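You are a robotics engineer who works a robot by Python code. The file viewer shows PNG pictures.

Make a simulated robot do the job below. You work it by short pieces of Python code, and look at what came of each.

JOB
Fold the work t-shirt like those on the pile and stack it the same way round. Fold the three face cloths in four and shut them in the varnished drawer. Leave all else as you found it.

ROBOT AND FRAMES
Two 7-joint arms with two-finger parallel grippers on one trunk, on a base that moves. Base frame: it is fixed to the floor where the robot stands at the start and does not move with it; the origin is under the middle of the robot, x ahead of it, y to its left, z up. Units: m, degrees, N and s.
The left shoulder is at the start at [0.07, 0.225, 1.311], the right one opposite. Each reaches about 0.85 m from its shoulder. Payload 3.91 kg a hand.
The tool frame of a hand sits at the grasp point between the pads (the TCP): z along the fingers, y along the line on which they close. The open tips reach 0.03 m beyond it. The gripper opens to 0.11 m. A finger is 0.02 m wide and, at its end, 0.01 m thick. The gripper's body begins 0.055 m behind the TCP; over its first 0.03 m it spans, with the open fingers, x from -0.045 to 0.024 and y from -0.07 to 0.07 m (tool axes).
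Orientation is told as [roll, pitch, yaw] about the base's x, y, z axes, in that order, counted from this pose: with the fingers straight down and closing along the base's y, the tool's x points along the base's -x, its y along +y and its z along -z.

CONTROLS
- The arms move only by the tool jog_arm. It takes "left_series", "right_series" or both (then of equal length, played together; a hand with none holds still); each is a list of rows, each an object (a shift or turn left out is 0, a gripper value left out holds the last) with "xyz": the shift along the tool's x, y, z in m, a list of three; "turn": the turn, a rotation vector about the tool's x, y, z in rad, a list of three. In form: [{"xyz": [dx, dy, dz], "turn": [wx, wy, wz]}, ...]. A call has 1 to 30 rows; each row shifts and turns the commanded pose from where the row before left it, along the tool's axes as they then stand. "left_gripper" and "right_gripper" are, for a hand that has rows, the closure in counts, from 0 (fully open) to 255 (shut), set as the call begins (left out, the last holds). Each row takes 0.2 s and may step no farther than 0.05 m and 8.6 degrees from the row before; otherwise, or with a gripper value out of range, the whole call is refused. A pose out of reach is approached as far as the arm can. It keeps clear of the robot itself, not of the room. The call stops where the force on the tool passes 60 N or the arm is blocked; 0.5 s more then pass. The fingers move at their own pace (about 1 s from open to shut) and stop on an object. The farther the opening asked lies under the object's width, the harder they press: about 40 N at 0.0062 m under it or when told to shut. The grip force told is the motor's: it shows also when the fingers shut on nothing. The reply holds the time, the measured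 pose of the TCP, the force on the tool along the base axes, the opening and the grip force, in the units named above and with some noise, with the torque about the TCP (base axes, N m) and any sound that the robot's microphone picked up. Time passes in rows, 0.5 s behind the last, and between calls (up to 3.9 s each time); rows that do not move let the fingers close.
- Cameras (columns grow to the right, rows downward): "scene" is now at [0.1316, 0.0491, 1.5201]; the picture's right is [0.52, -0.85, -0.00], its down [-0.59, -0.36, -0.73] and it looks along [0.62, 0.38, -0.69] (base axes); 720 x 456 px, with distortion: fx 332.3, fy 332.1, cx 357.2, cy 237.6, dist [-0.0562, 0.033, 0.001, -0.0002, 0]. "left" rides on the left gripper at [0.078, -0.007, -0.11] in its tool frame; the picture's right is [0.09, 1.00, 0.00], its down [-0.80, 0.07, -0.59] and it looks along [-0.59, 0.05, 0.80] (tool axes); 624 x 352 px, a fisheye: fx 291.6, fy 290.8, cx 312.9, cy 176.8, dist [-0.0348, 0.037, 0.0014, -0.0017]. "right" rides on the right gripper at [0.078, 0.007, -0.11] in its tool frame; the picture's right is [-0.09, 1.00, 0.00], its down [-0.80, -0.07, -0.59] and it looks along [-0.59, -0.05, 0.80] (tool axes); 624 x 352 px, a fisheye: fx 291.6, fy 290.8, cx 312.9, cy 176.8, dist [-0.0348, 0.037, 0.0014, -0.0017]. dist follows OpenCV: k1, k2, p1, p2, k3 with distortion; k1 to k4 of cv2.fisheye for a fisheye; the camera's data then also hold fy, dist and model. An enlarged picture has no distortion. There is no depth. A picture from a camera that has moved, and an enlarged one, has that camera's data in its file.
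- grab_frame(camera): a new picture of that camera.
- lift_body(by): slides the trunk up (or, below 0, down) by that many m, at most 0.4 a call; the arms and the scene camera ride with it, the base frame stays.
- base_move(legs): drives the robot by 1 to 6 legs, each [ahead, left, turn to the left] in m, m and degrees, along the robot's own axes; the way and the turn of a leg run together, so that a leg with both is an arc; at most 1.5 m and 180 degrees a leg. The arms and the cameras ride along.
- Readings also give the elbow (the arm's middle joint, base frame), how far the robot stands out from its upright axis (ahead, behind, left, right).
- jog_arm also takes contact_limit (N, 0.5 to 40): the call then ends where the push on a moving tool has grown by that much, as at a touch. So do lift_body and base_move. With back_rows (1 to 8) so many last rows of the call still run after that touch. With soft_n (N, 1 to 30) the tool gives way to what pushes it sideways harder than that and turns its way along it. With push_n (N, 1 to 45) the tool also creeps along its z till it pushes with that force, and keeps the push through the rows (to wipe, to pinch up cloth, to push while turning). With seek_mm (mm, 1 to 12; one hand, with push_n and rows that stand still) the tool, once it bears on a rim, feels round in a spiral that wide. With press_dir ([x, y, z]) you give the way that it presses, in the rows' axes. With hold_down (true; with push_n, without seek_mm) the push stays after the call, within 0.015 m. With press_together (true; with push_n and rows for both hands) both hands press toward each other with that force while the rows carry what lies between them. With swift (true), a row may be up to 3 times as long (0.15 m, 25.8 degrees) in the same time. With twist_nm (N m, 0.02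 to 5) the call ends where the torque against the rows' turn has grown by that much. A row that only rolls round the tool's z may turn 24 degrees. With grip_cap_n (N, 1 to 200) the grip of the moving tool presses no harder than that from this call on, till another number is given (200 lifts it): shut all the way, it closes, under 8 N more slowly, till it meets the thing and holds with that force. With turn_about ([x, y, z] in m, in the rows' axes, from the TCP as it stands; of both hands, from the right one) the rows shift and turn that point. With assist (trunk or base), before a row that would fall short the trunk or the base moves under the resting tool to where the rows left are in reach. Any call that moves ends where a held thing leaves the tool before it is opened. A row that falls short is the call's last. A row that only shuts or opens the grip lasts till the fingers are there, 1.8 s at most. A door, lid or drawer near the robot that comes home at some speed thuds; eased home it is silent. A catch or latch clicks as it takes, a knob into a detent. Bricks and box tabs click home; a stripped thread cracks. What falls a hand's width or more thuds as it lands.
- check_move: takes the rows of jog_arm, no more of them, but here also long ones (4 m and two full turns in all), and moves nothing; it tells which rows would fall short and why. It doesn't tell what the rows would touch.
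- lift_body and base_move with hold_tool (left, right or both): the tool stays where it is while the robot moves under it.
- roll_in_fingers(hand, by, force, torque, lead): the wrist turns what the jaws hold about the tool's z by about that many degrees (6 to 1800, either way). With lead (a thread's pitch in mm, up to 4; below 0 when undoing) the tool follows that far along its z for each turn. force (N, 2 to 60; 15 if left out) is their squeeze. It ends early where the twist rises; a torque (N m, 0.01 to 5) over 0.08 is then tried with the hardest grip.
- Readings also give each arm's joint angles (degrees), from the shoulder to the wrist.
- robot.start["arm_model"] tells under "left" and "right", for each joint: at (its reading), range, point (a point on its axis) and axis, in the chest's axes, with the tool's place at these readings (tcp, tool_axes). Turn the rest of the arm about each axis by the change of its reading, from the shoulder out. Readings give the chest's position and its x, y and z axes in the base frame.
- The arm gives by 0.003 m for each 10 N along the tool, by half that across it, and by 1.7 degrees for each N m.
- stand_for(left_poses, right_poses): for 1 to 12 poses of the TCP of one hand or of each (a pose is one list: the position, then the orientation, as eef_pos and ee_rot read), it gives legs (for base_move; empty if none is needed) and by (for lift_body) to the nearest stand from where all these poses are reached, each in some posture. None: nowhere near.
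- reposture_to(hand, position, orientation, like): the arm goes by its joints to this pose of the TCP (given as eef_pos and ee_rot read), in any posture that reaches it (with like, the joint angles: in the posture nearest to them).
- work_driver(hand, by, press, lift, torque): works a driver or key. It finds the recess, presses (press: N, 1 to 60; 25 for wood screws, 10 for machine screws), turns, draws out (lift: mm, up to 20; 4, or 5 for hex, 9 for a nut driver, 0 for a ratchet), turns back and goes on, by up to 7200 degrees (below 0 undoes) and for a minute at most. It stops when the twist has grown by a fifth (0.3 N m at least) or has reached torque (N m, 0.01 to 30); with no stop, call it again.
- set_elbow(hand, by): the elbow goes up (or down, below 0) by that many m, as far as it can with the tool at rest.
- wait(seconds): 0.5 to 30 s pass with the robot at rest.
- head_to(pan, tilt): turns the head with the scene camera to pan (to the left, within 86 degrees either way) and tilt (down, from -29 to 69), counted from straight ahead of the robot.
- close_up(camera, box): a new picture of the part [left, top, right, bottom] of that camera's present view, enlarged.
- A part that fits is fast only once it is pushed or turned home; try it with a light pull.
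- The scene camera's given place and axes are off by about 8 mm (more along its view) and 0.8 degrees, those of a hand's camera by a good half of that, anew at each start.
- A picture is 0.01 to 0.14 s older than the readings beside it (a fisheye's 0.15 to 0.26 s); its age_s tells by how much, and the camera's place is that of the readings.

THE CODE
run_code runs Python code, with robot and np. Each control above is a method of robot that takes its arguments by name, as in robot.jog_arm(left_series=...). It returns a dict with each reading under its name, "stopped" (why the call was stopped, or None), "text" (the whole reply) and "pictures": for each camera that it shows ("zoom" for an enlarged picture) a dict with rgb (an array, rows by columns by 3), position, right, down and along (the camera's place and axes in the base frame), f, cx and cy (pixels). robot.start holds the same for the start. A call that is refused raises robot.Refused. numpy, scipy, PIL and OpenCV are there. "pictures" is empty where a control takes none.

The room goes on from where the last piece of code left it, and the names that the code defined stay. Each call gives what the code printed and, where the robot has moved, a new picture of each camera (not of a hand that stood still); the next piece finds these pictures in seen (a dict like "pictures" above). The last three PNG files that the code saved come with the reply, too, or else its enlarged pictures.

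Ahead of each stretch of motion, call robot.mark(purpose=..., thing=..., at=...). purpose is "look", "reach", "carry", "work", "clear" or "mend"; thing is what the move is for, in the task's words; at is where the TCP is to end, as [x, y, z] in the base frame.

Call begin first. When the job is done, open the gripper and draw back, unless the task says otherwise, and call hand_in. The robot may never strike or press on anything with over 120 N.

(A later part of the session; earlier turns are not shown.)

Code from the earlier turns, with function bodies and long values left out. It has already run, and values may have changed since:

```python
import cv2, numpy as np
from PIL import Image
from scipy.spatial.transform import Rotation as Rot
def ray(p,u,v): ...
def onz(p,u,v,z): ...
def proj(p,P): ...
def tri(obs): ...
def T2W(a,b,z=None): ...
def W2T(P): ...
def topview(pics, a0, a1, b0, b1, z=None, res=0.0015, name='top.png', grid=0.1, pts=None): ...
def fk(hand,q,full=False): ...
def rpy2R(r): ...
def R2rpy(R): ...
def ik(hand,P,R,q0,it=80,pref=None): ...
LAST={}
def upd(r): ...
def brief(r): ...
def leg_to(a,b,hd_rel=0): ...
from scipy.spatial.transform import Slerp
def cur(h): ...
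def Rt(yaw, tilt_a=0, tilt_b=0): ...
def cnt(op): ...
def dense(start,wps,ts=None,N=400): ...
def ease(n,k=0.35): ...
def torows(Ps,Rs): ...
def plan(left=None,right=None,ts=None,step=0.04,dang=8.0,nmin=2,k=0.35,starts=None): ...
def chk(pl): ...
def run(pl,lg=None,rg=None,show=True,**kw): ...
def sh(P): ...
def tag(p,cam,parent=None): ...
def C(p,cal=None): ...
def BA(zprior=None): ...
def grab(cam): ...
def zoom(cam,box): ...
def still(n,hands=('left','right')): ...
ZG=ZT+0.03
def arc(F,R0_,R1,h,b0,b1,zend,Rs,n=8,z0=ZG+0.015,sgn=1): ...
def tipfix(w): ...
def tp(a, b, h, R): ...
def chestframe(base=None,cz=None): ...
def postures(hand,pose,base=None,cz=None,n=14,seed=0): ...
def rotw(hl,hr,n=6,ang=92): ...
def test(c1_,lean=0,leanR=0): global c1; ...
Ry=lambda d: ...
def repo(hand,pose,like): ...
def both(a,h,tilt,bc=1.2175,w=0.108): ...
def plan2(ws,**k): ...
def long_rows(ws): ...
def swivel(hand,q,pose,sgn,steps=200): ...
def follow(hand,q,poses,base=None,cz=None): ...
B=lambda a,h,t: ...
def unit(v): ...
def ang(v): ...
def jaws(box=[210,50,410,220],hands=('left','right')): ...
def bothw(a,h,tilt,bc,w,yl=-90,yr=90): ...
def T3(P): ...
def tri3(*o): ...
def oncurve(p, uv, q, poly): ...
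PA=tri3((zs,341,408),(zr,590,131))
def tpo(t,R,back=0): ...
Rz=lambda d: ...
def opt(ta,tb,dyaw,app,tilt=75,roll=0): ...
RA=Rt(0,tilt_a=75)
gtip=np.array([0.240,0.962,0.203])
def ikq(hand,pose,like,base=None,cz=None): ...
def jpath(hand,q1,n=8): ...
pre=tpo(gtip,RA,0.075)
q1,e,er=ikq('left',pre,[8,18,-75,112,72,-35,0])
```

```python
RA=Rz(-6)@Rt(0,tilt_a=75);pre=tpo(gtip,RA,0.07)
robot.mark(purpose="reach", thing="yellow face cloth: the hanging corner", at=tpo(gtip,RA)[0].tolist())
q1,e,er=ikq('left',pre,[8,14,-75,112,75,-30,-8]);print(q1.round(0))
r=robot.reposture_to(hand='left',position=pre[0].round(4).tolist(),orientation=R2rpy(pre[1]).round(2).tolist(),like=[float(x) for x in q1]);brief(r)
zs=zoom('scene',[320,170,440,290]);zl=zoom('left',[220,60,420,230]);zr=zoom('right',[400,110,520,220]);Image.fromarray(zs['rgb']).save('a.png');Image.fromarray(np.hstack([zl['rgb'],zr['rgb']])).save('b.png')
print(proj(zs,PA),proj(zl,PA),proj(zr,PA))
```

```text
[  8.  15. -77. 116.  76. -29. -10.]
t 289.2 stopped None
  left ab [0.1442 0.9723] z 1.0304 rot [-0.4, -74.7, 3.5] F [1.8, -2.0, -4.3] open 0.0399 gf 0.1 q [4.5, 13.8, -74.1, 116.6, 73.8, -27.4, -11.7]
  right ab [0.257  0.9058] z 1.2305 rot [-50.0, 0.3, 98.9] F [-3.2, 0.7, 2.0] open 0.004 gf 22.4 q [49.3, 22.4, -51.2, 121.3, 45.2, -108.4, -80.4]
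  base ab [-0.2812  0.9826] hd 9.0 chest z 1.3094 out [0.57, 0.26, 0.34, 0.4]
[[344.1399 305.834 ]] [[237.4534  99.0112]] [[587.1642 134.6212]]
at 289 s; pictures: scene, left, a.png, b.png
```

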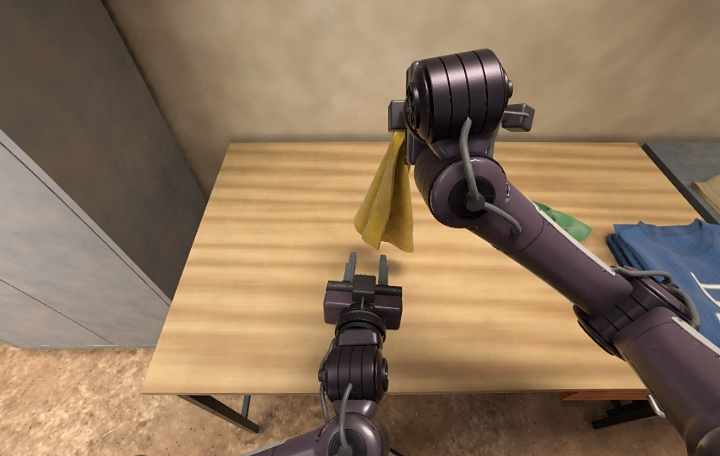

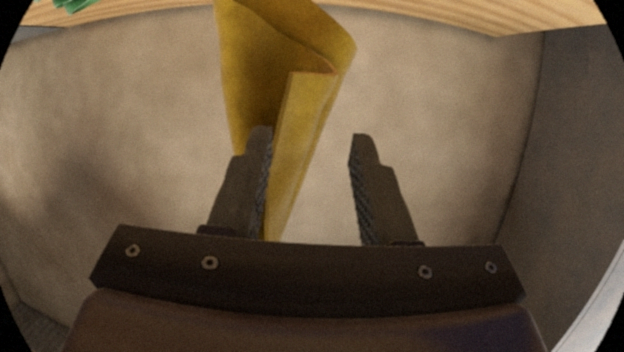

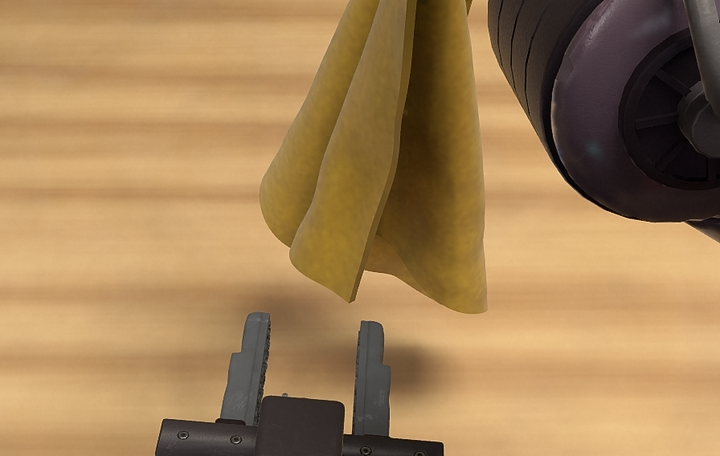

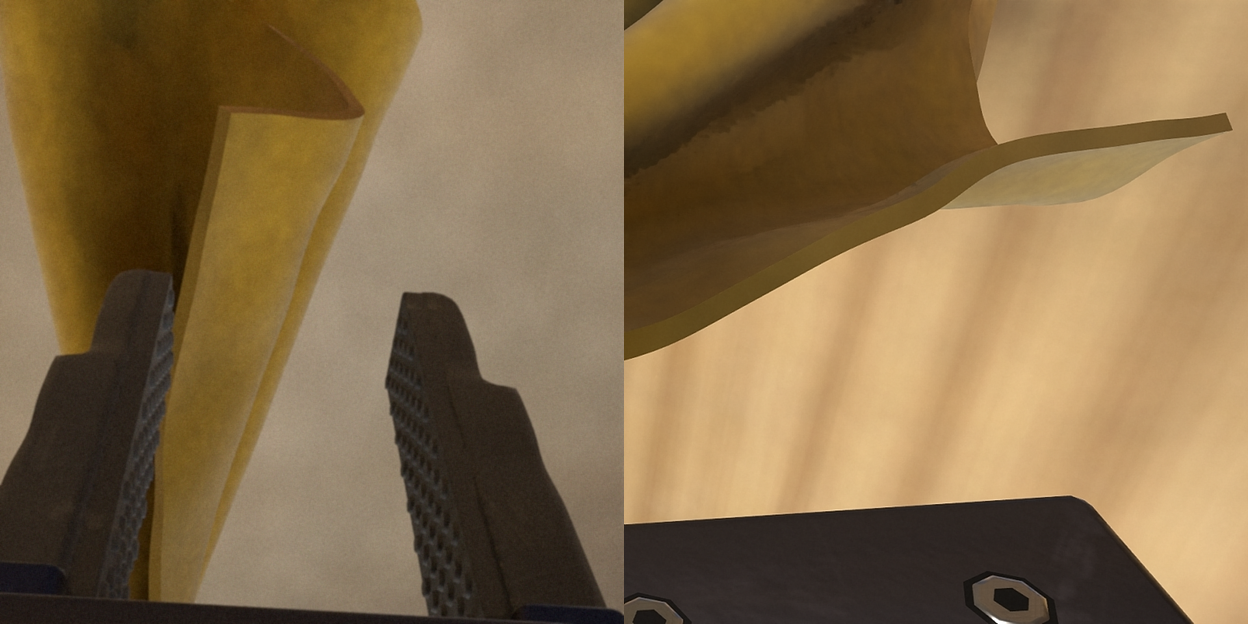

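```python
gtip=np.array([0.239,0.956,0.201]);RA=Rz(0)@Rt(0,tilt_a=75)
pl=plan(left=[tpo(gtip,RA,0.04),tpo(gtip,RA)],step=0.018,k=0.5,nmin=6)
r=robot.check_move(**pl);print(r['text'])
r=run(pl,lg=cnt(0.06),show=False)
zl=zoom('left',[220,60,420,230])
r=run(still(7,('left',)),lg=255,grip_cap_n=25)
zs=zoom('scene',[320,170,440,290]);zl2=zoom('left',[220,60,420,230]);Image.fromarray(zs['rgb']).save('a.png');Image.fromarray(np.hstack([zl['rgb'],zl2['rgb']])).save('b.png')
```

```text
every row is in reach
t 295.1 stopped None
  left ab [0.2094 0.9557] z 1.0095 rot [-0.1, -75.2, 8.7] F [2.1, 0.0, -5.4] open 0.003 gf 24.2 q [4.4, 2.3, -62.6, 101.5, 65.4, -24.1, -8.5]
  right ab [0.2571 0.9055] z 1.2305 rot [-50.0, 0.3, 98.9] F [-3.2, -0.1, 2.6] open 0.004 gf 22.6 q [49.4, 22.4, -51.2, 121.3, 45.2, -108.5, -80.4]
  base ab [-0.2812  0.9826] hd 9.0 chest z 1.309 out [0.57, 0.26, 0.29, 0.4]
   ["left joints allow a turn about the tool's z of: [170.0, -80.0]"]
at 295 s; pictures: scene, left, a.png, b.png
```

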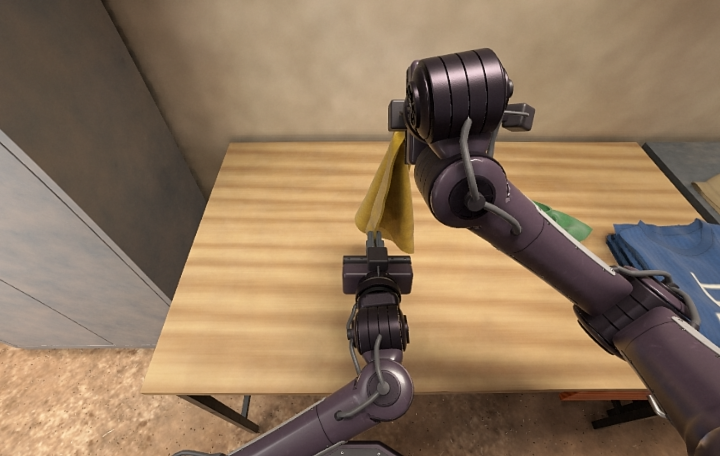

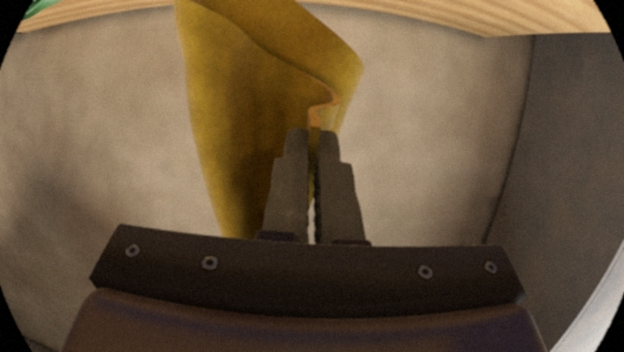

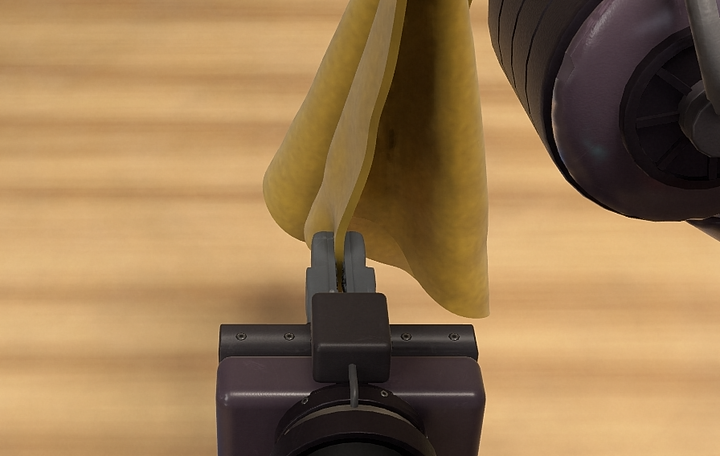

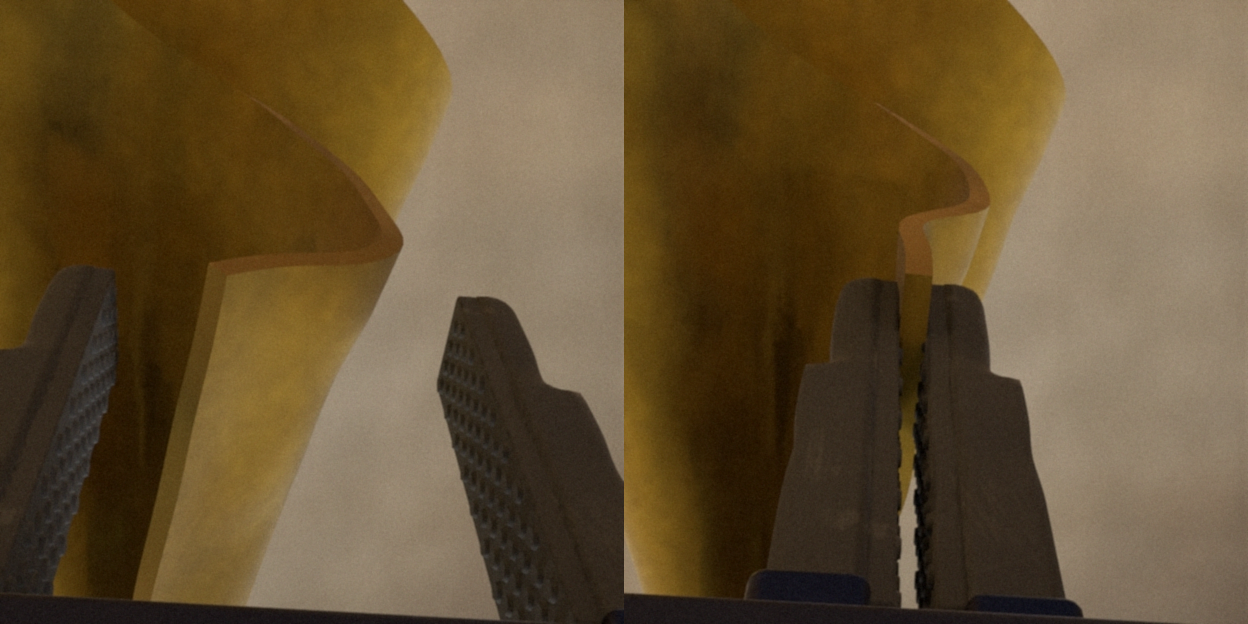

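```python
def tipof(h): P,R=cur(h);return T3(P+R[:,2]*0.03)
def spread_path(cen,w,Rl1,Rr1,n=5,dirv=(0,1,0)):
    tl,tr=tipof('left'),tipof('right');c0=(tl+tr)/2;d0=tl-tr;L0=np.linalg.norm(d0);d0=d0/L0;d1=np.array(dirv,float)
    ax=np.cross(d0,d1);an=np.arctan2(np.linalg.norm(ax),d0@d1);ax=ax/max(np.linalg.norm(ax),1e-9)
    sl=Slerp([0,1],Rot.from_matrix([cur('left')[1],Rl1]));sr=Slerp([0,1],Rot.from_matrix([cur('right')[1],Rr1]));ws=[]
    for i in range(1,n+1):
        t=i/n;d=Rot.from_rotvec(ax*an*t).apply(d0);L=L0+(w-L0)*t*t-0.012*np.sin(np.pi*t);c=c0+(np.array(cen)-c0)*t
        ws.append((tp(*(c+d*L/2),sl(t).as_matrix()),tp(*(c-d*L/2),sr(t).as_matrix())))
    return ws
ws=spread_path((0.39,0.98,0.30),0.226,Rt(-90,tilt_a=45),Rt(90,tilt_a=45))
pl=plan2(ws,ts=np.arange(1,6)/5,step=0.025,dang=6,k=0.6)
r=robot.check_move(**pl);print(len(pl['left_series']),r['text'])
if 'every row is in reach' in r['text']:
    robot.mark(purpose="work", thing="yellow face cloth: spread it", at=ws[-1][0][0].tolist())
    r=run(pl)
    zs=zoom('scene',[270,120,470,300]);Image.fromarray(zs['rgb']).save('a.png')
```

```text
25 every row is in reach
t 300.8 stopped None
  left ab [0.3679 1.0938] z 1.1225 rot [45.2, 0.1, -80.9] F [0.7, 0.0, -3.0] open 0.003 gf 24.2 q [32.1, 6.7, -20.9, 99.5, -13.1, -84.5, -55.1]
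  right ab [0.3689 0.8688] z 1.1219 rot [-44.8, 0.1, 99.3] F [-1.7, 1.4, 1.9] open 0.004 gf 23.1 q [32.5, 0.9, -26.2, 97.1, 44.7, -83.5, -108.9]
  base ab [-0.2812  0.9826] hd 9.0 chest z 1.3094 out [0.68, 0.26, 0.32, 0.29]
   ["left joints allow a turn about the tool's z of: [250.0, -190.0]", "right joints allow a turn about the tool's z of: [70.0, -250.0]"]
at 301 s; pictures: scene, right, left, a.png
```

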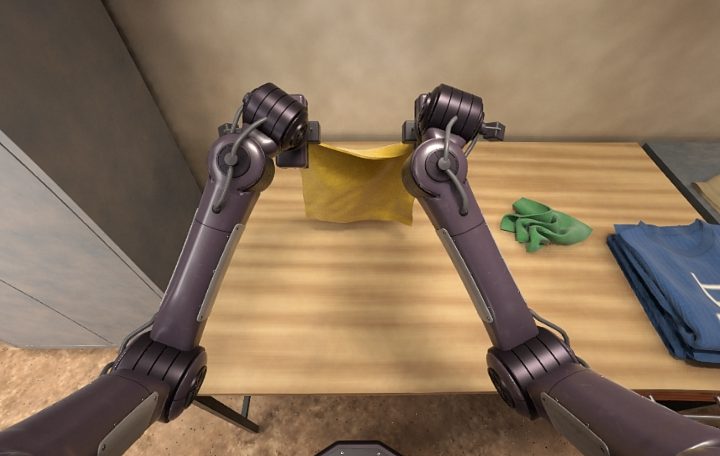

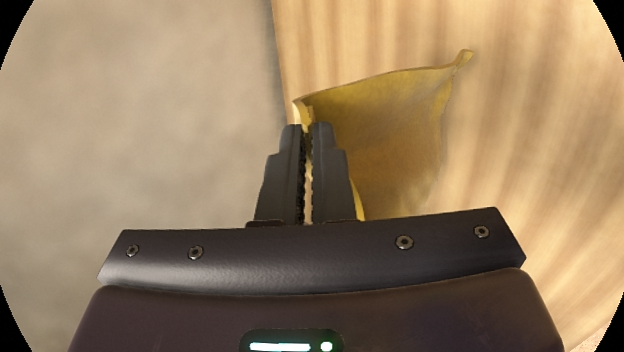

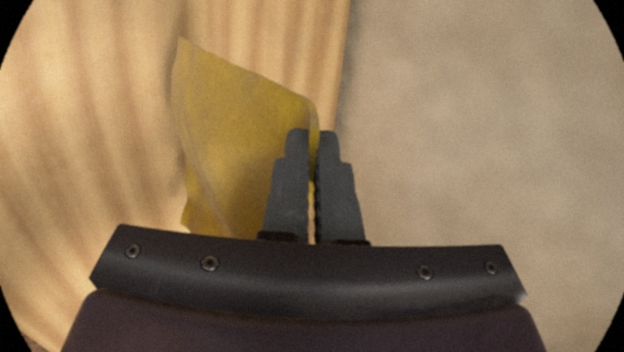

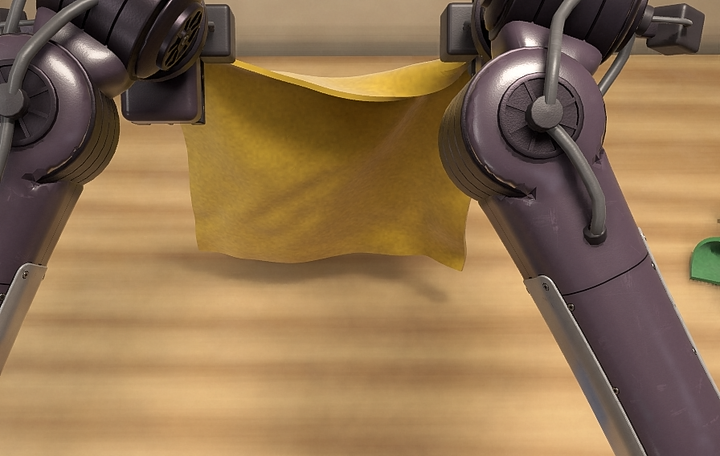

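```python
zs=zoom('scene',[290,170,430,250]);zl=zoom('left',[140,10,260,130]);zr=zoom('right',[410,20,510,120])
Image.fromarray(zs['rgb']).save('a.png');Image.fromarray(np.hstack([zl['rgb'],zr['rgb']])).save('b.png')
```

```text
at 302 s; pictures: a.png, b.png
```

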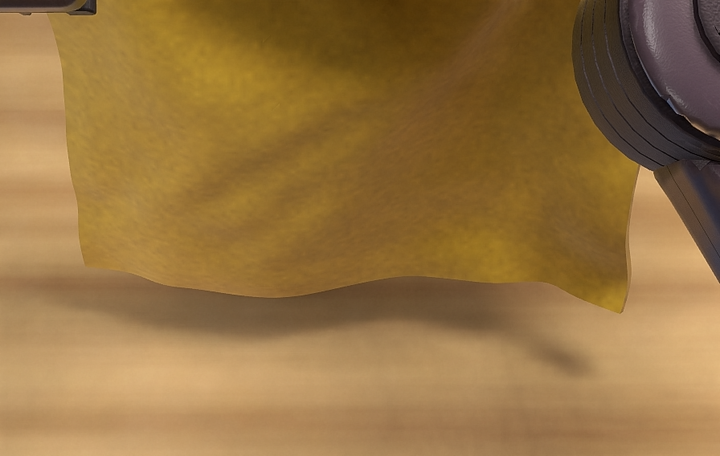

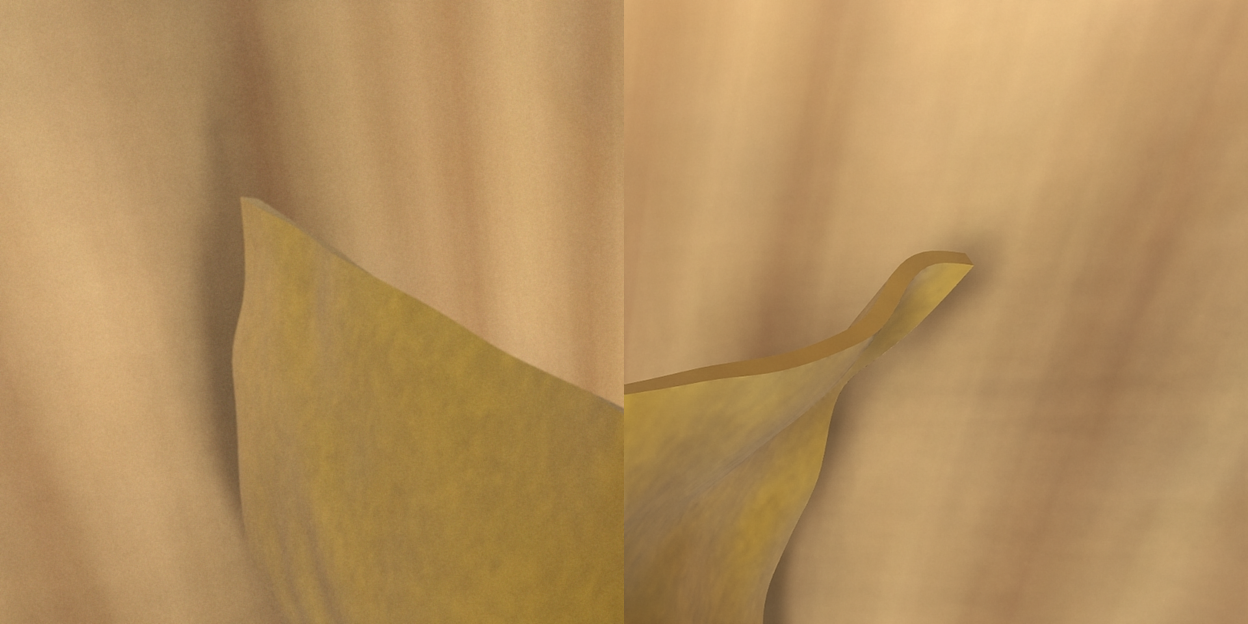

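```python
PL=tri3((zs,85,266),(zl,243,198));PR_=tri3((zs,622,312),(zr,347,262));print(np.linalg.norm(PL-PR_))
Bw=lambda a,h,t:bothw(a,h,t,0.98,0.1175)
ws=[Bw(0.385,0.272,42),Bw(0.345,0.245,38),Bw(0.27,0.19,32),Bw(0.185,0.115,28)]
pl=plan2(ws,step=0.02,k=0.4)
r=robot.check_move(**pl);print(len(pl['left_series']),r['text'])
if 'every row is in reach' in r['text']:
    robot.mark(purpose="work", thing="yellow face cloth: lay its lower half flat", at=ws[-1][0][0].tolist())
    r=run(pl)
    S9=grab('scene');HL9=grab('left');HR9=grab('right');zs=zoom('scene',[270,210,450,350])
    topview([S9,zs],0.1,0.5,0.78,1.18,z=0.805,res=0.0007,name='a.png',grid=0.05);
```

```text
[0.4112 1.1177 0.0565] err [0.0005 0.0005]
   [0.3693 0.8542 0.0681] err [0.0009 0.0009]
0.26701798918985653
20 every row is in reach
t 307.3 stopped None
  left ab [0.1708 1.0968] z 0.9438 rot [28.0, -0.1, -80.7] F [1.3, 0.6, -3.1] open 0.003 gf 24.6 q [-1.8, 18.7, -27.0, 119.6, -12.7, -84.6, -44.8]
  right ab [0.1714 0.8636] z 0.9419 rot [-28.2, -0.4, 99.0] F [0.5, 2.0, 2.6] open 0.004 gf 22.1 q [0.3, 16.0, -38.3, 117.6, 53.6, -83.1, -102.5]
  base ab [-0.2812  0.9826] hd 9.0 chest z 1.3096 out [0.48, 0.26, 0.38, 0.37]
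   ["left joints allow a turn about the tool's z of: [180.0, -300.0]", "right joints allow a turn about the tool's z of: [300.0, -190.0]"]
at 308 s; pictures: scene, right, left, a.png
```

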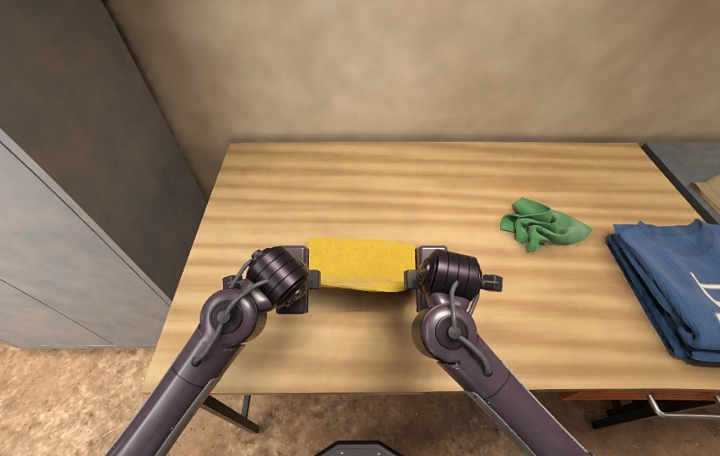

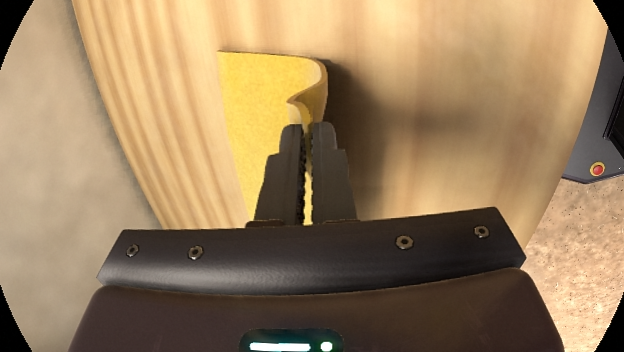

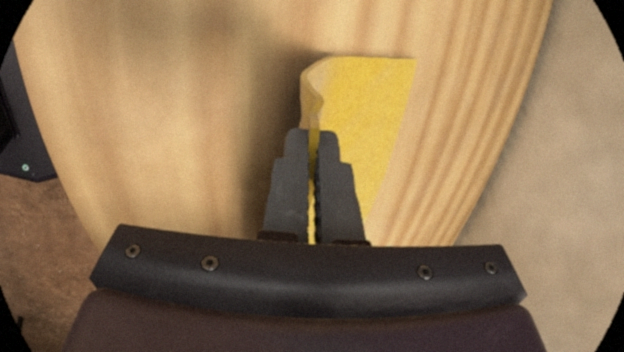

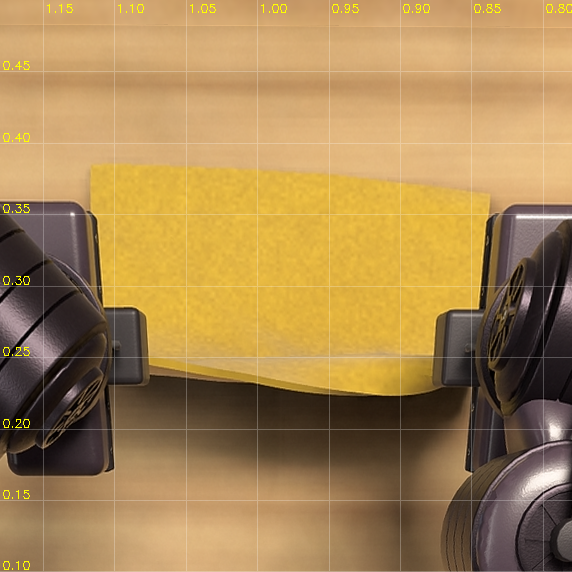

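```python
pl=plan(left=[tp(0.05,1.099,0.105,Rt(-90,tilt_a=18))],right=[tp(0.065,0.862,0.100,Rt(90,tilt_a=18))],step=0.02,k=0.5)
r=robot.check_move(**pl);print(len(pl['left_series']),r['text'])
if 'every row is in reach' in r['text']:
    r=run(pl)
    S9=grab('scene');HL9=grab('left');HR9=grab('right');zs=zoom('scene',[270,250,450,390])
    topview([S9,zs],0.0,0.4,0.78,1.18,z=0.805,res=0.0007,name='a.png',grid=0.05);
    x=topview([HL9],0.0,0.35,1.0,1.2,z=0.805,res=0.0006,name='b.png',grid=0.05);y=topview([HR9],0.0,0.35,0.75,0.95,z=0.805,res=0.0006,name='c.png',grid=0.05);
```

```text
10 every row is in reach
t 310.5 stopped None
  left ab [0.041  1.0997] z 0.9346 rot [18.1, 0.0, -81.2] F [1.9, -2.8, -1.4] open 0.003 gf 23.8 q [-19.3, 25.1, -29.2, 134.9, -9.8, -90.8, -42.7]
  right ab [0.0554 0.8631] z 0.9289 rot [-18.0, -0.1, 98.9] F [0.0, 0.7, 1.6] open 0.004 gf 22.6 q [0.6, 35.6, -57.4, 130.6, 59.4, -93.0, -85.2]
  base ab [-0.2812  0.9826] hd 9.0 chest z 1.3091 out [0.37, 0.26, 0.42, 0.46]
   ["left joints allow a turn about the tool's z of: [160.0, -260.0]", "right joints allow a turn about the tool's z of: [50.0, -160.0]"]
at 311 s; pictures: scene, right, left, a.png, b.png, c.png
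```

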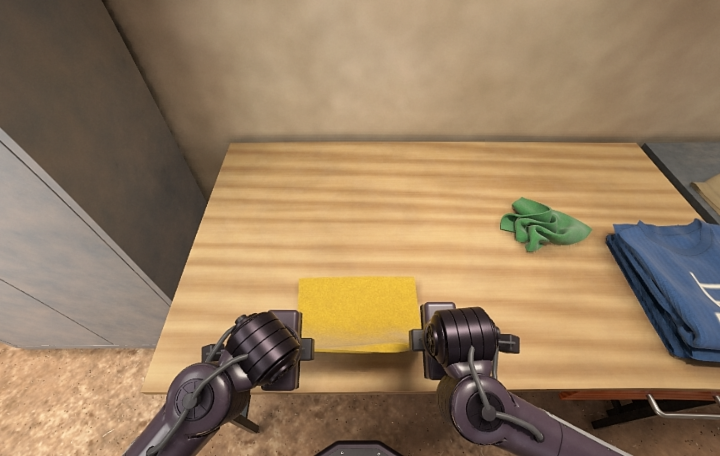

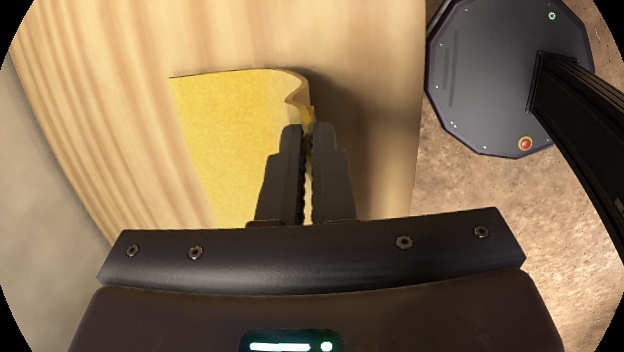

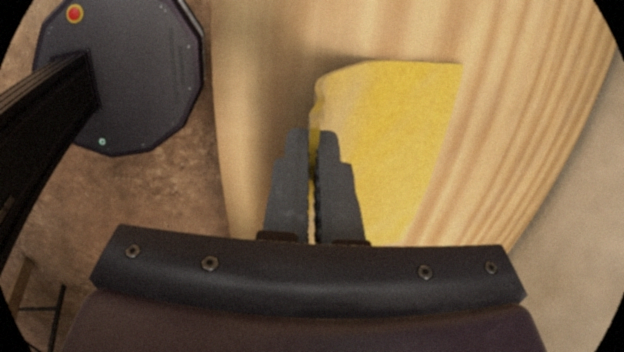

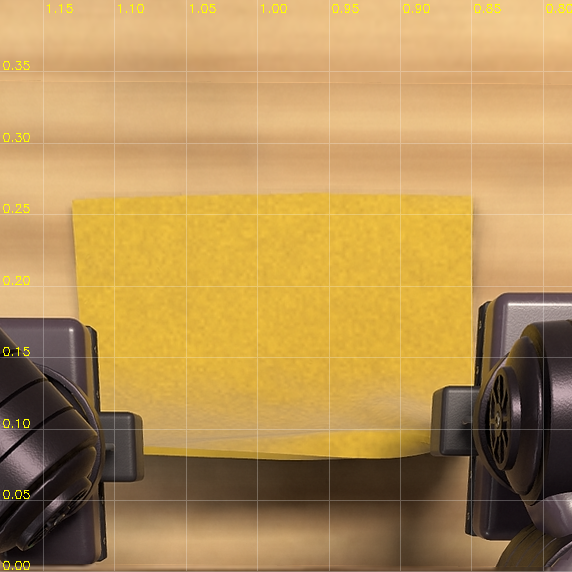

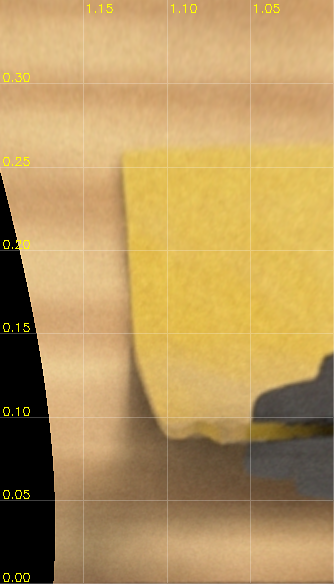

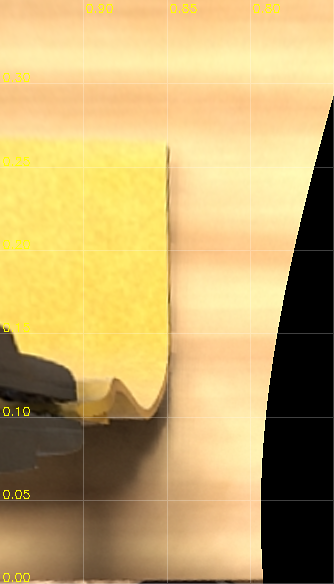

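```python
def fold_fwd(aL,bL,aR,bR,hend=0.016,tend=-25):
    tl,tr=tipof('left'),tipof('right');ws=[]
    for f,h,t in[(0.3,0.112,8),(0.6,0.09,-5),(0.85,0.052,-17),(1,hend,tend)]:
        g=min(1,f*1.6)
        ws.append((tp(tl[0]+(aL-tl[0])*f,tl[1]+(bL-tl[1])*g,h,Rt(-90,tilt_a=t)),tp(tr[0]+(aR-tr[0])*f,tr[1]+(bR-tr[1])*g,h if f==1 else h-0.006,Rt(90,tilt_a=t))))
    return ws
ws=fold_fwd(0.230,1.108,0.220,0.870)
pl=plan2(ws,step=0.02,k=0.5)
r=robot.check_move(**pl);print(len(pl['left_series']),r['text'])
if 'every row is in reach' in r['text']:
    robot.mark(purpose="work", thing="yellow face cloth: fold it in half", at=ws[-1][0][0].tolist())
    r=run(pl)
    S9=grab('scene');HL9=grab('left');HR9=grab('right');zs=zoom('scene',[270,250,450,390])
    topview([S9,zs],0.0,0.4,0.78,1.18,z=0.806,res=0.0007,name='a.png',grid=0.05);jaws([180,30,440,220])
```

```text
18 every row is in reach
t 314.8 stopped None
  left ab [0.243  1.1077] z 0.8429 rot [-25.0, 0.4, -81.0] F [1.5, -2.1, -1.3] open 0.003 gf 23.8 q [33.4, -8.5, -3.5, 50.2, -5.8, -108.9, -75.3]
  right ab [0.2336 0.8699] z 0.8446 rot [25.1, 0.3, 98.9] F [0.6, 0.0, -1.7] open 0.004 gf 21.7 q [32.1, -7.3, -13.4, 52.5, 20.5, -110.6, -95.6]
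  base ab [-0.2812  0.9826] hd 9.0 chest z 1.3093 out [0.66, 0.26, 0.29, 0.29]
   ["left joints allow a turn about the tool's z of: [150.0, -50.0]", "right joints allow a turn about the tool's z of: [60.0, -160.0]"]
at 315 s; pictures: scene, right, left, a.png, b.png
```

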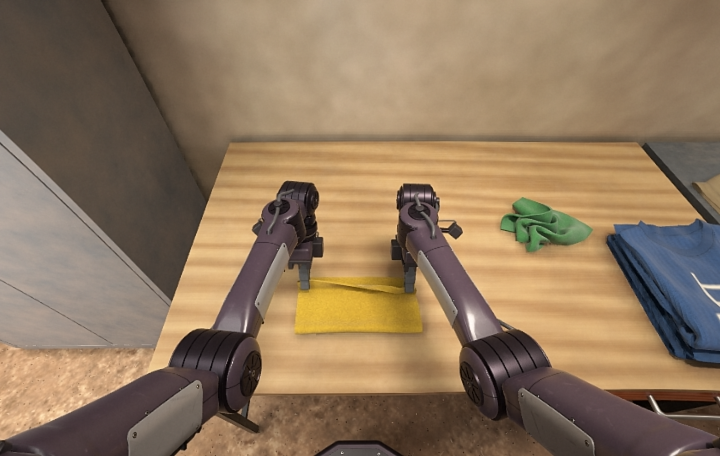

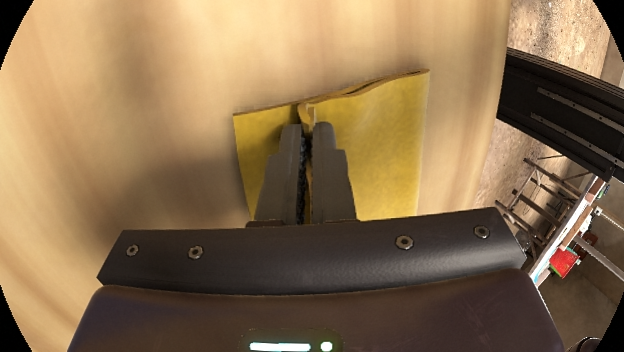

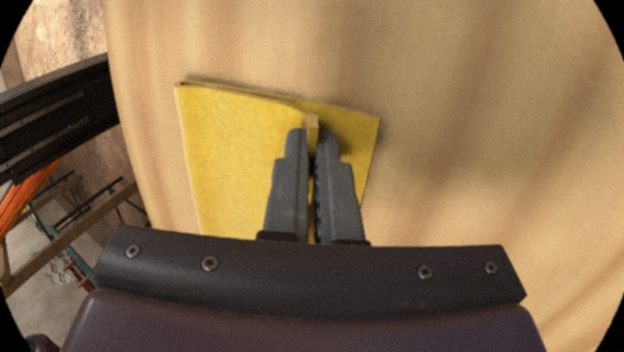

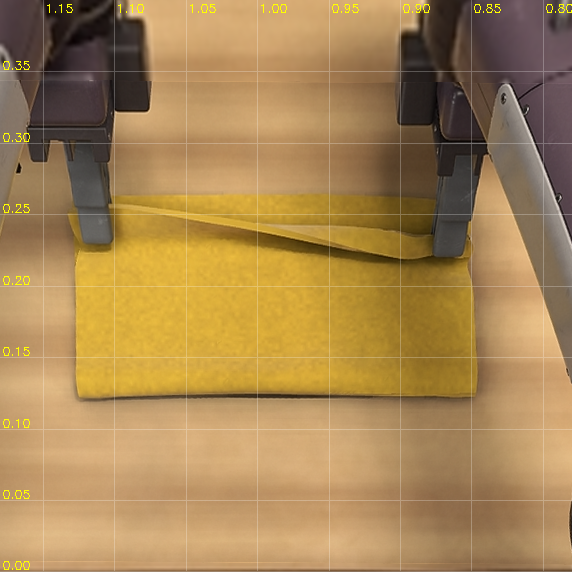

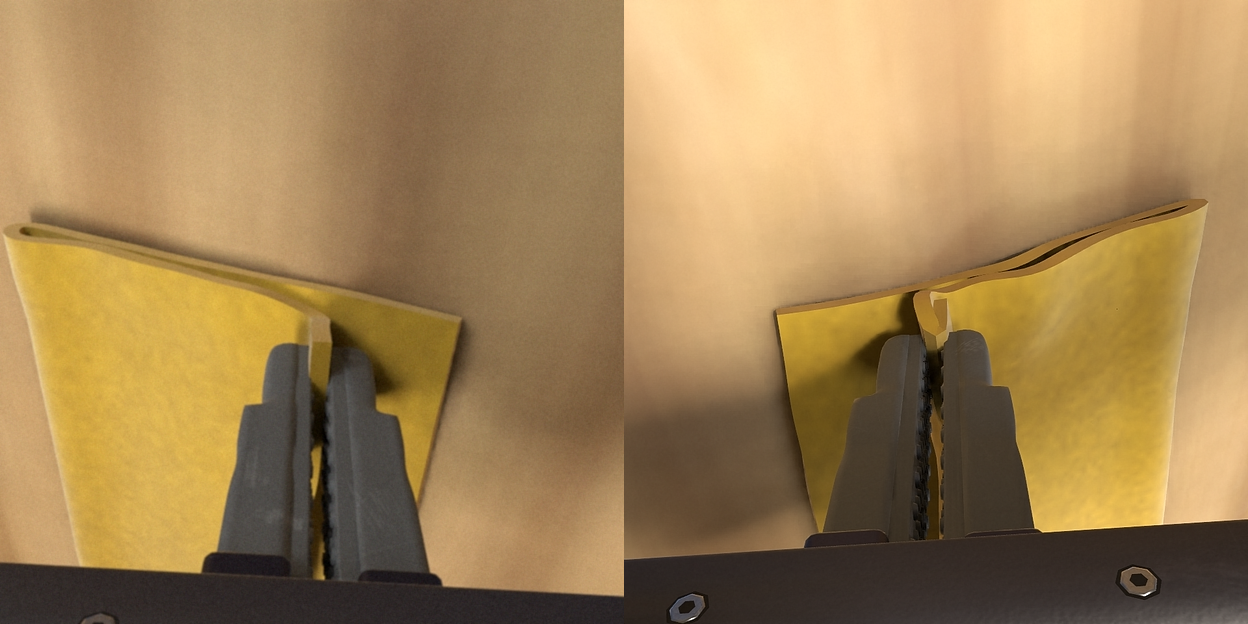

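```python
def release_fwd(h=0.012,d=0.05,op=0.022):
    tl,tr=tipof('left'),tipof('right');ws=[]
    for da,hh,t in[(0.006,0.016,-14),(0.022,h,0),(d,h+0.001,0),(d+0.01,0.07,10)]:
        ws.append((tp(tl[0]+da,tl[1],hh,Rt(-90,tilt_a=t)),tp(tr[0]+da,tr[1],hh,Rt(90,tilt_a=t))))
    pl=plan2(ws,ts=[0.25,0.5,0.72,1],step=0.02,nmin=15,k=0.2)
    r=robot.check_move(**pl);print(len(pl['left_series']),r['text'])
    if 'every row is in reach' in r['text']:
        robot.mark(purpose="clear", thing="face cloth", at=ws[-1][0][0].tolist())
        return run(pl,lg=cnt(op),rg=cnt(op))
r=release_fwd()
S9=grab('scene');zs=zoom('scene',[270,250,450,390])
topview([S9,zs],0.0,0.4,0.78,1.18,z=0.807,res=0.0007,name='a.png',grid=0.05);jaws([180,10,440,200])
```

```text
15 every row is in reach
t 318.3 stopped None
  left ab [0.2846 1.1083] z 0.9011 rot [9.9, -0.4, -81.2] F [1.9, -0.4, -2.1] open 0.0221 gf 0.1 q [18.7, -2.6, -11.6, 83.7, -8.2, -92.6, -70.1]
  right ab [0.2748 0.8697] z 0.9004 rot [-10.1, -0.3, 99.1] F [-2.0, 1.3, 0.1] open 0.0218 gf 0.0 q [17.8, -1.7, -19.4, 85.2, 22.4, -92.9, -93.0]
  base ab [-0.2812  0.9826] hd 9.0 chest z 1.3092 out [0.61, 0.26, 0.28, 0.28]
   ["left joints allow a turn about the tool's z of: [170.0, -190.0]", "right joints allow a turn about the tool's z of: [320.0, -170.0]"]
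at 318 s; pictures: scene, right, left, a.png, b.png
```

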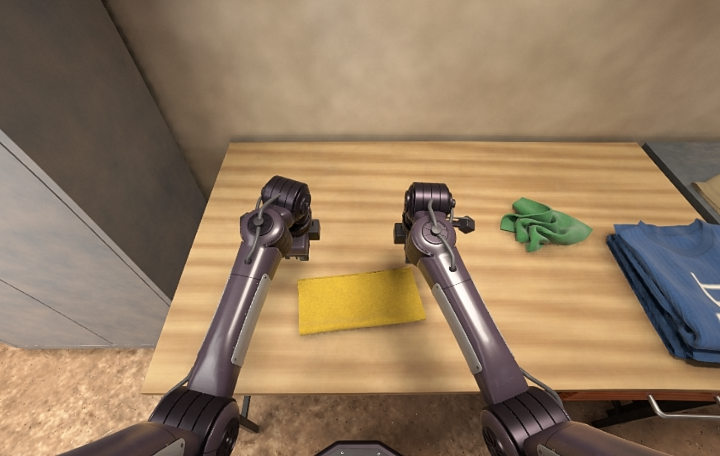

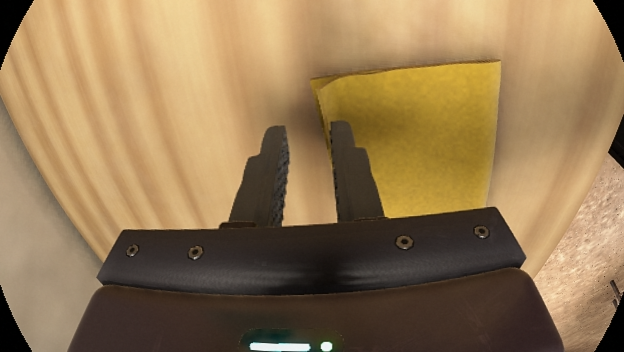

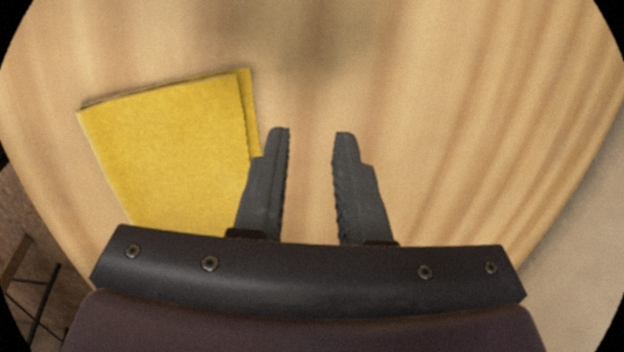

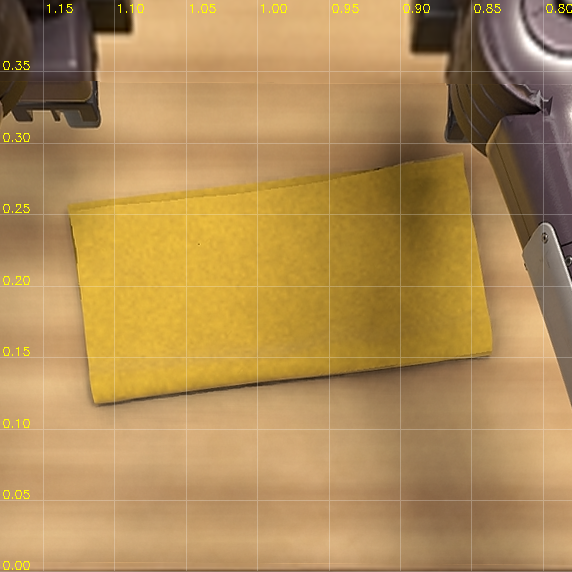

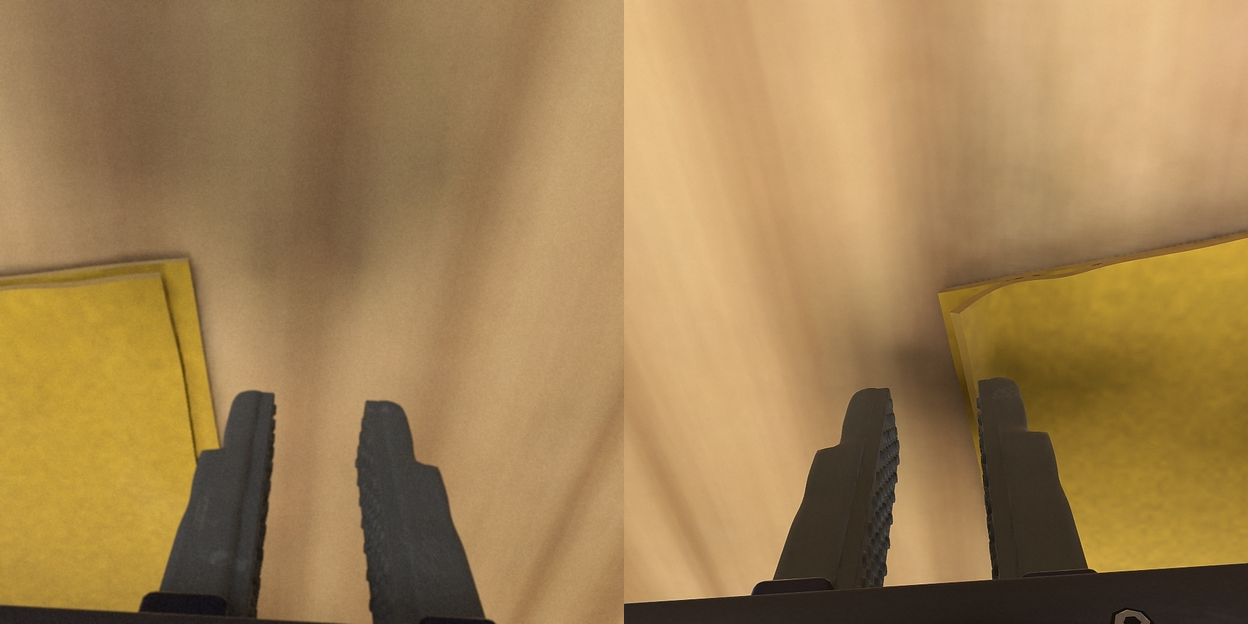

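```python
cor=np.array([(0.117,1.115),(0.152,0.836),(0.256,1.132),(0.291,0.857)]);cen=cor.mean(0);yaw=ang(cor[0]+cor[2]-cor[1]-cor[3])-90;print(cen,yaw)
robot.mark(purpose="reach", thing="yellow face cloth: its middle", at=T2W(*cen,ZG).tolist())
for lean in (0,8,14):
    Rp=Rt(yaw)@Ry(-lean)
    pl=plan(left=[tp(cen[0]+0.02,cen[1]+0.04,0.065,Rt(yaw-30)@Ry(-lean)),tp(*cen,0.04,Rp),tp(*cen,0.012,Rp)],right=[tp(0.22,0.76,0.12,Rt(90,tilt_a=20)),tp(0.16,0.70,0.14,Rt(90,tilt_a=30)),tp(0.15,0.69,0.14,Rt(90,tilt_a=32))],ts=[0.6,0.86,1],step=0.04,k=0.3)
    r=robot.check_move(**pl);print(lean,len(pl['left_series']),r['text'])
    if 'every row is in reach' in r['text']:break
if 'every row is in reach' in r['text']:
    r=run(pl,lg=cnt(0.07))
    HL9=grab('left');topview([HL9],0.05,0.35,0.8,1.17,z=0.807,res=0.0007,name='a.png',grid=0.05,pts=[cen]);
```

```text
[0.204 0.985] 7.201376738404534
0 19 left hand would fall short: row 10, 11, 12, 13, 14, 15 (row 10: the arm would meet the robot's body; short by 0.006 m and 4.0 degrees; another posture of the arm reaches the last pose; with assist the robot looks for a place from which the rows are in reach)
right hand would fall short: row 17, 18 (row 17: the arm would meet the robot's body; short by 0.006 m and 1.0 degrees; another posture of the arm reaches the last pose; with assist the robot looks for a place from which the rows are in reach)
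8 19 left hand would fall short: row 13, 15, 16, 17, 18, 19 (row 13: the arm would meet the robot's body; short by 0.016 m and 7.0 degrees; another posture of the arm reaches the last pose; with assist the robot looks for a place from which the rows are in reach)
right hand would fall short: row 17, 18 (row 17: the arm would meet the robot's body; short by 0.006 m and 1.0 degrees; another posture of the arm reaches the last pose; with assist the robot looks for a place from which the rows are in reach)
14 19 right hand would fall short: row 17, 18 (row 17: the arm would meet the robot's body; short by 0.006 m and 1.0 degrees; another posture of the arm reaches the last pose; with assist the robot looks for a place from which the rows are in reach)
at 318 s; pictures: scene
```

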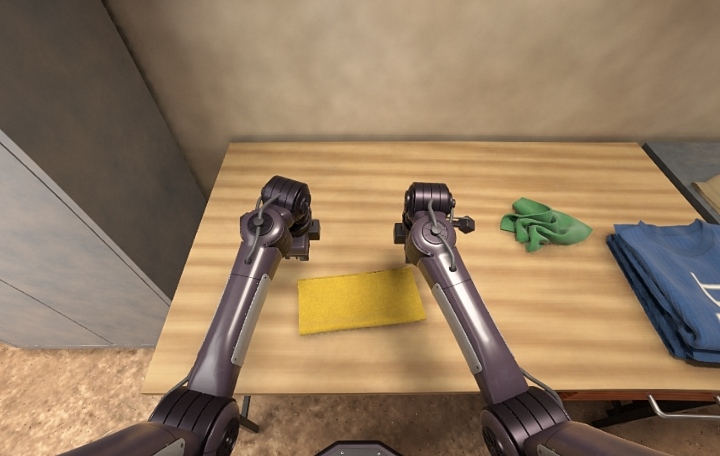

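```python
r=upd(robot.base_move(legs=[leg_to(-0.281,0.84)]))
for lean in (0,8,14):
    Rp=Rt(yaw)@Ry(-lean)
    pl=plan(left=[tp(cen[0]+0.02,cen[1],0.06,Rt(yaw-25)@Ry(-lean)),tp(*cen,0.04,Rp),tp(*cen,0.012,Rp)],right=[tp(0.22,0.68,0.11,Rt(90,tilt_a=20)),tp(0.19,0.66,0.13,Rt(90,tilt_a=25)),tp(0.18,0.66,0.13,Rt(90,tilt_a=25))],ts=[0.65,0.86,1],step=0.04,k=0.3)
    r=robot.check_move(**pl);print(lean,len(pl['left_series']),r['text'])
    if 'every row is in reach' in r['text']:break
if 'every row is in reach' in r['text']:
    r=run(pl,lg=cnt(0.07))
    HL9=grab('left');topview([HL9],0.05,0.35,0.8,1.17,z=0.807,res=0.0007,name='a.png',grid=0.05,pts=[cen]);
```

```text
0 19 left hand would fall short: row 12, 13, 14, 15, 16 (row 12: the arm would meet the robot's body; short by 0.007 m and 7.0 degrees; another posture of the arm reaches the last pose; with assist the robot looks for a place from which the rows are in reach)
8 19 left hand would fall short: row 14, 15 (row 14: the arm would meet the robot's body; short by 0.009 m and 7.0 degrees; another posture of the arm reaches the last pose; with assist the robot looks for a place from which the rows are in reach)
14 19 every row is in reach
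t 324.4 stopped None
  left ab [0.1962 0.9848] z 0.8416 rot [-0.1, -14.1, 16.2] F [1.8, 0.1, -0.5] open 0.0703 gf 0.1 q [0.8, 2.0, -22.2, 96.0, 36.0, -82.0, -6.5]
  right ab [0.1676 0.6609] z 0.9582 rot [-24.9, -0.2, 99.2] F [0.4, 0.6, 0.7] open 0.0218 gf 0.1 q [-8.7, 10.6, -17.1, 123.7, 24.0, -88.2, -94.1]
  base ab [-0.2834  0.8438] hd 8.9 chest z 1.3093 out [0.51, 0.26, 0.29, 0.34]
   ["left joints allow a turn about the tool's z of: [340.0, -60.0]", "right joints allow a turn about the tool's z of: [300.0, -140.0]"]
at 324 s; pictures: scene, right, left, a.png
```

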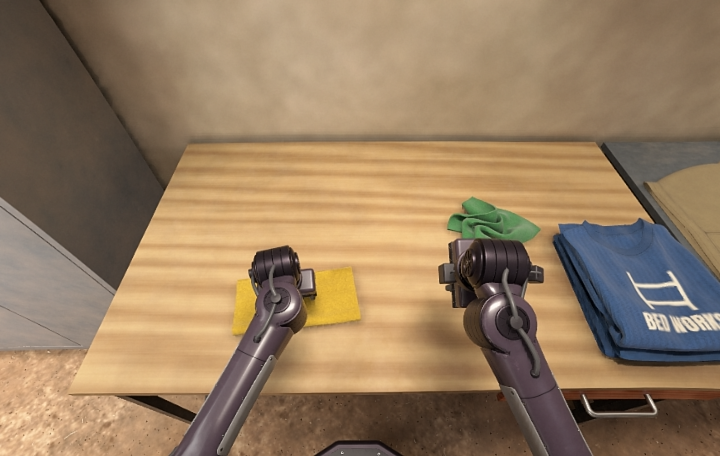

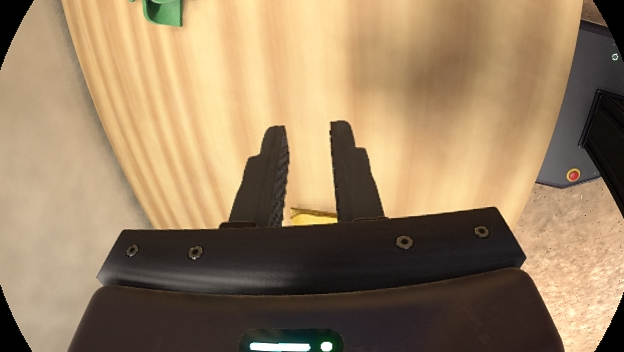

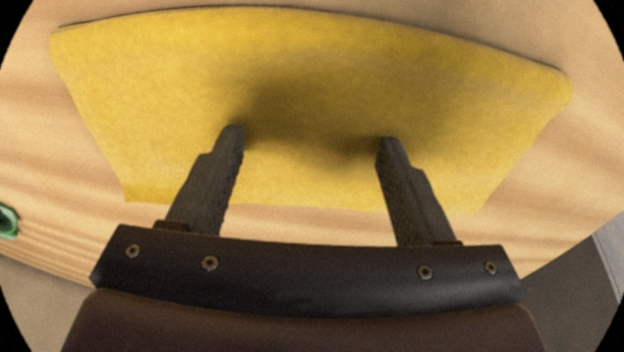

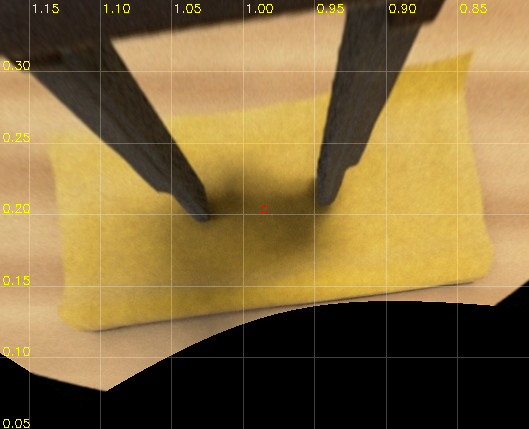

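```python
robot.mark(purpose="work", thing="yellow face cloth: second fold", at=T2W(*cen,ZG).tolist())
r=run(still(5,('left',)),push_n=8)
r=run(still(12,('left',)),lg=255,push_n=8,grip_cap_n=7)
zl=zoom('left',[150,0,470,230]);zs=zoom('scene',[210,240,390,360]);Image.fromarray(zl['rgb']).save('a.png');Image.fromarray(zs['rgb']).save('b.png')
```

```text
t 325.5 stopped None
  left ab [0.1978 0.9849] z 0.837 rot [-0.2, -14.1, 16.3] F [-1.1, -0.2, 8.6] open 0.0703 gf 0.2 q [0.9, 1.1, -21.3, 94.6, 35.2, -81.0, -6.8]
  right ab [0.1671 0.6608] z 0.9582 rot [-24.9, -0.2, 99.2] F [0.4, 0.7, 0.7] open 0.0218 gf 0.1 q [-8.6, 10.4, -17.0, 123.4, 23.9, -88.2, -94.2]
  base ab [-0.2835  0.8438] hd 8.9 chest z 1.3094 out [0.51, 0.26, 0.28, 0.34]
   ["left joints allow a turn about the tool's z of: [340.0, -50.0]"]
t 332.5 stopped None
  left ab [0.1989 0.9843] z 0.8371 rot [-0.2, -14.4, 16.2] F [1.6, -0.9, 8.6] open 0.0162 gf 4.3 q [0.9, 1.1, -21.3, 94.8, 35.1, -80.6, -6.7]
  right ab [0.1674 0.6607] z 0.9583 rot [-24.9, -0.2, 99.2] F [0.0, 1.2, 0.9] open 0.0218 gf 0.0 q [-8.6, 10.5, -17.0, 123.5, 23.9, -88.2, -94.2]
  base ab [-0.2834  0.8438] hd 8.9 chest z 1.3093 out [0.51, 0.26, 0.28, 0.34]
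   ["left joints allow a turn about the tool's z of: [340.0, -50.0]"]
at 333 s; pictures: scene, left, a.png, b.png
```

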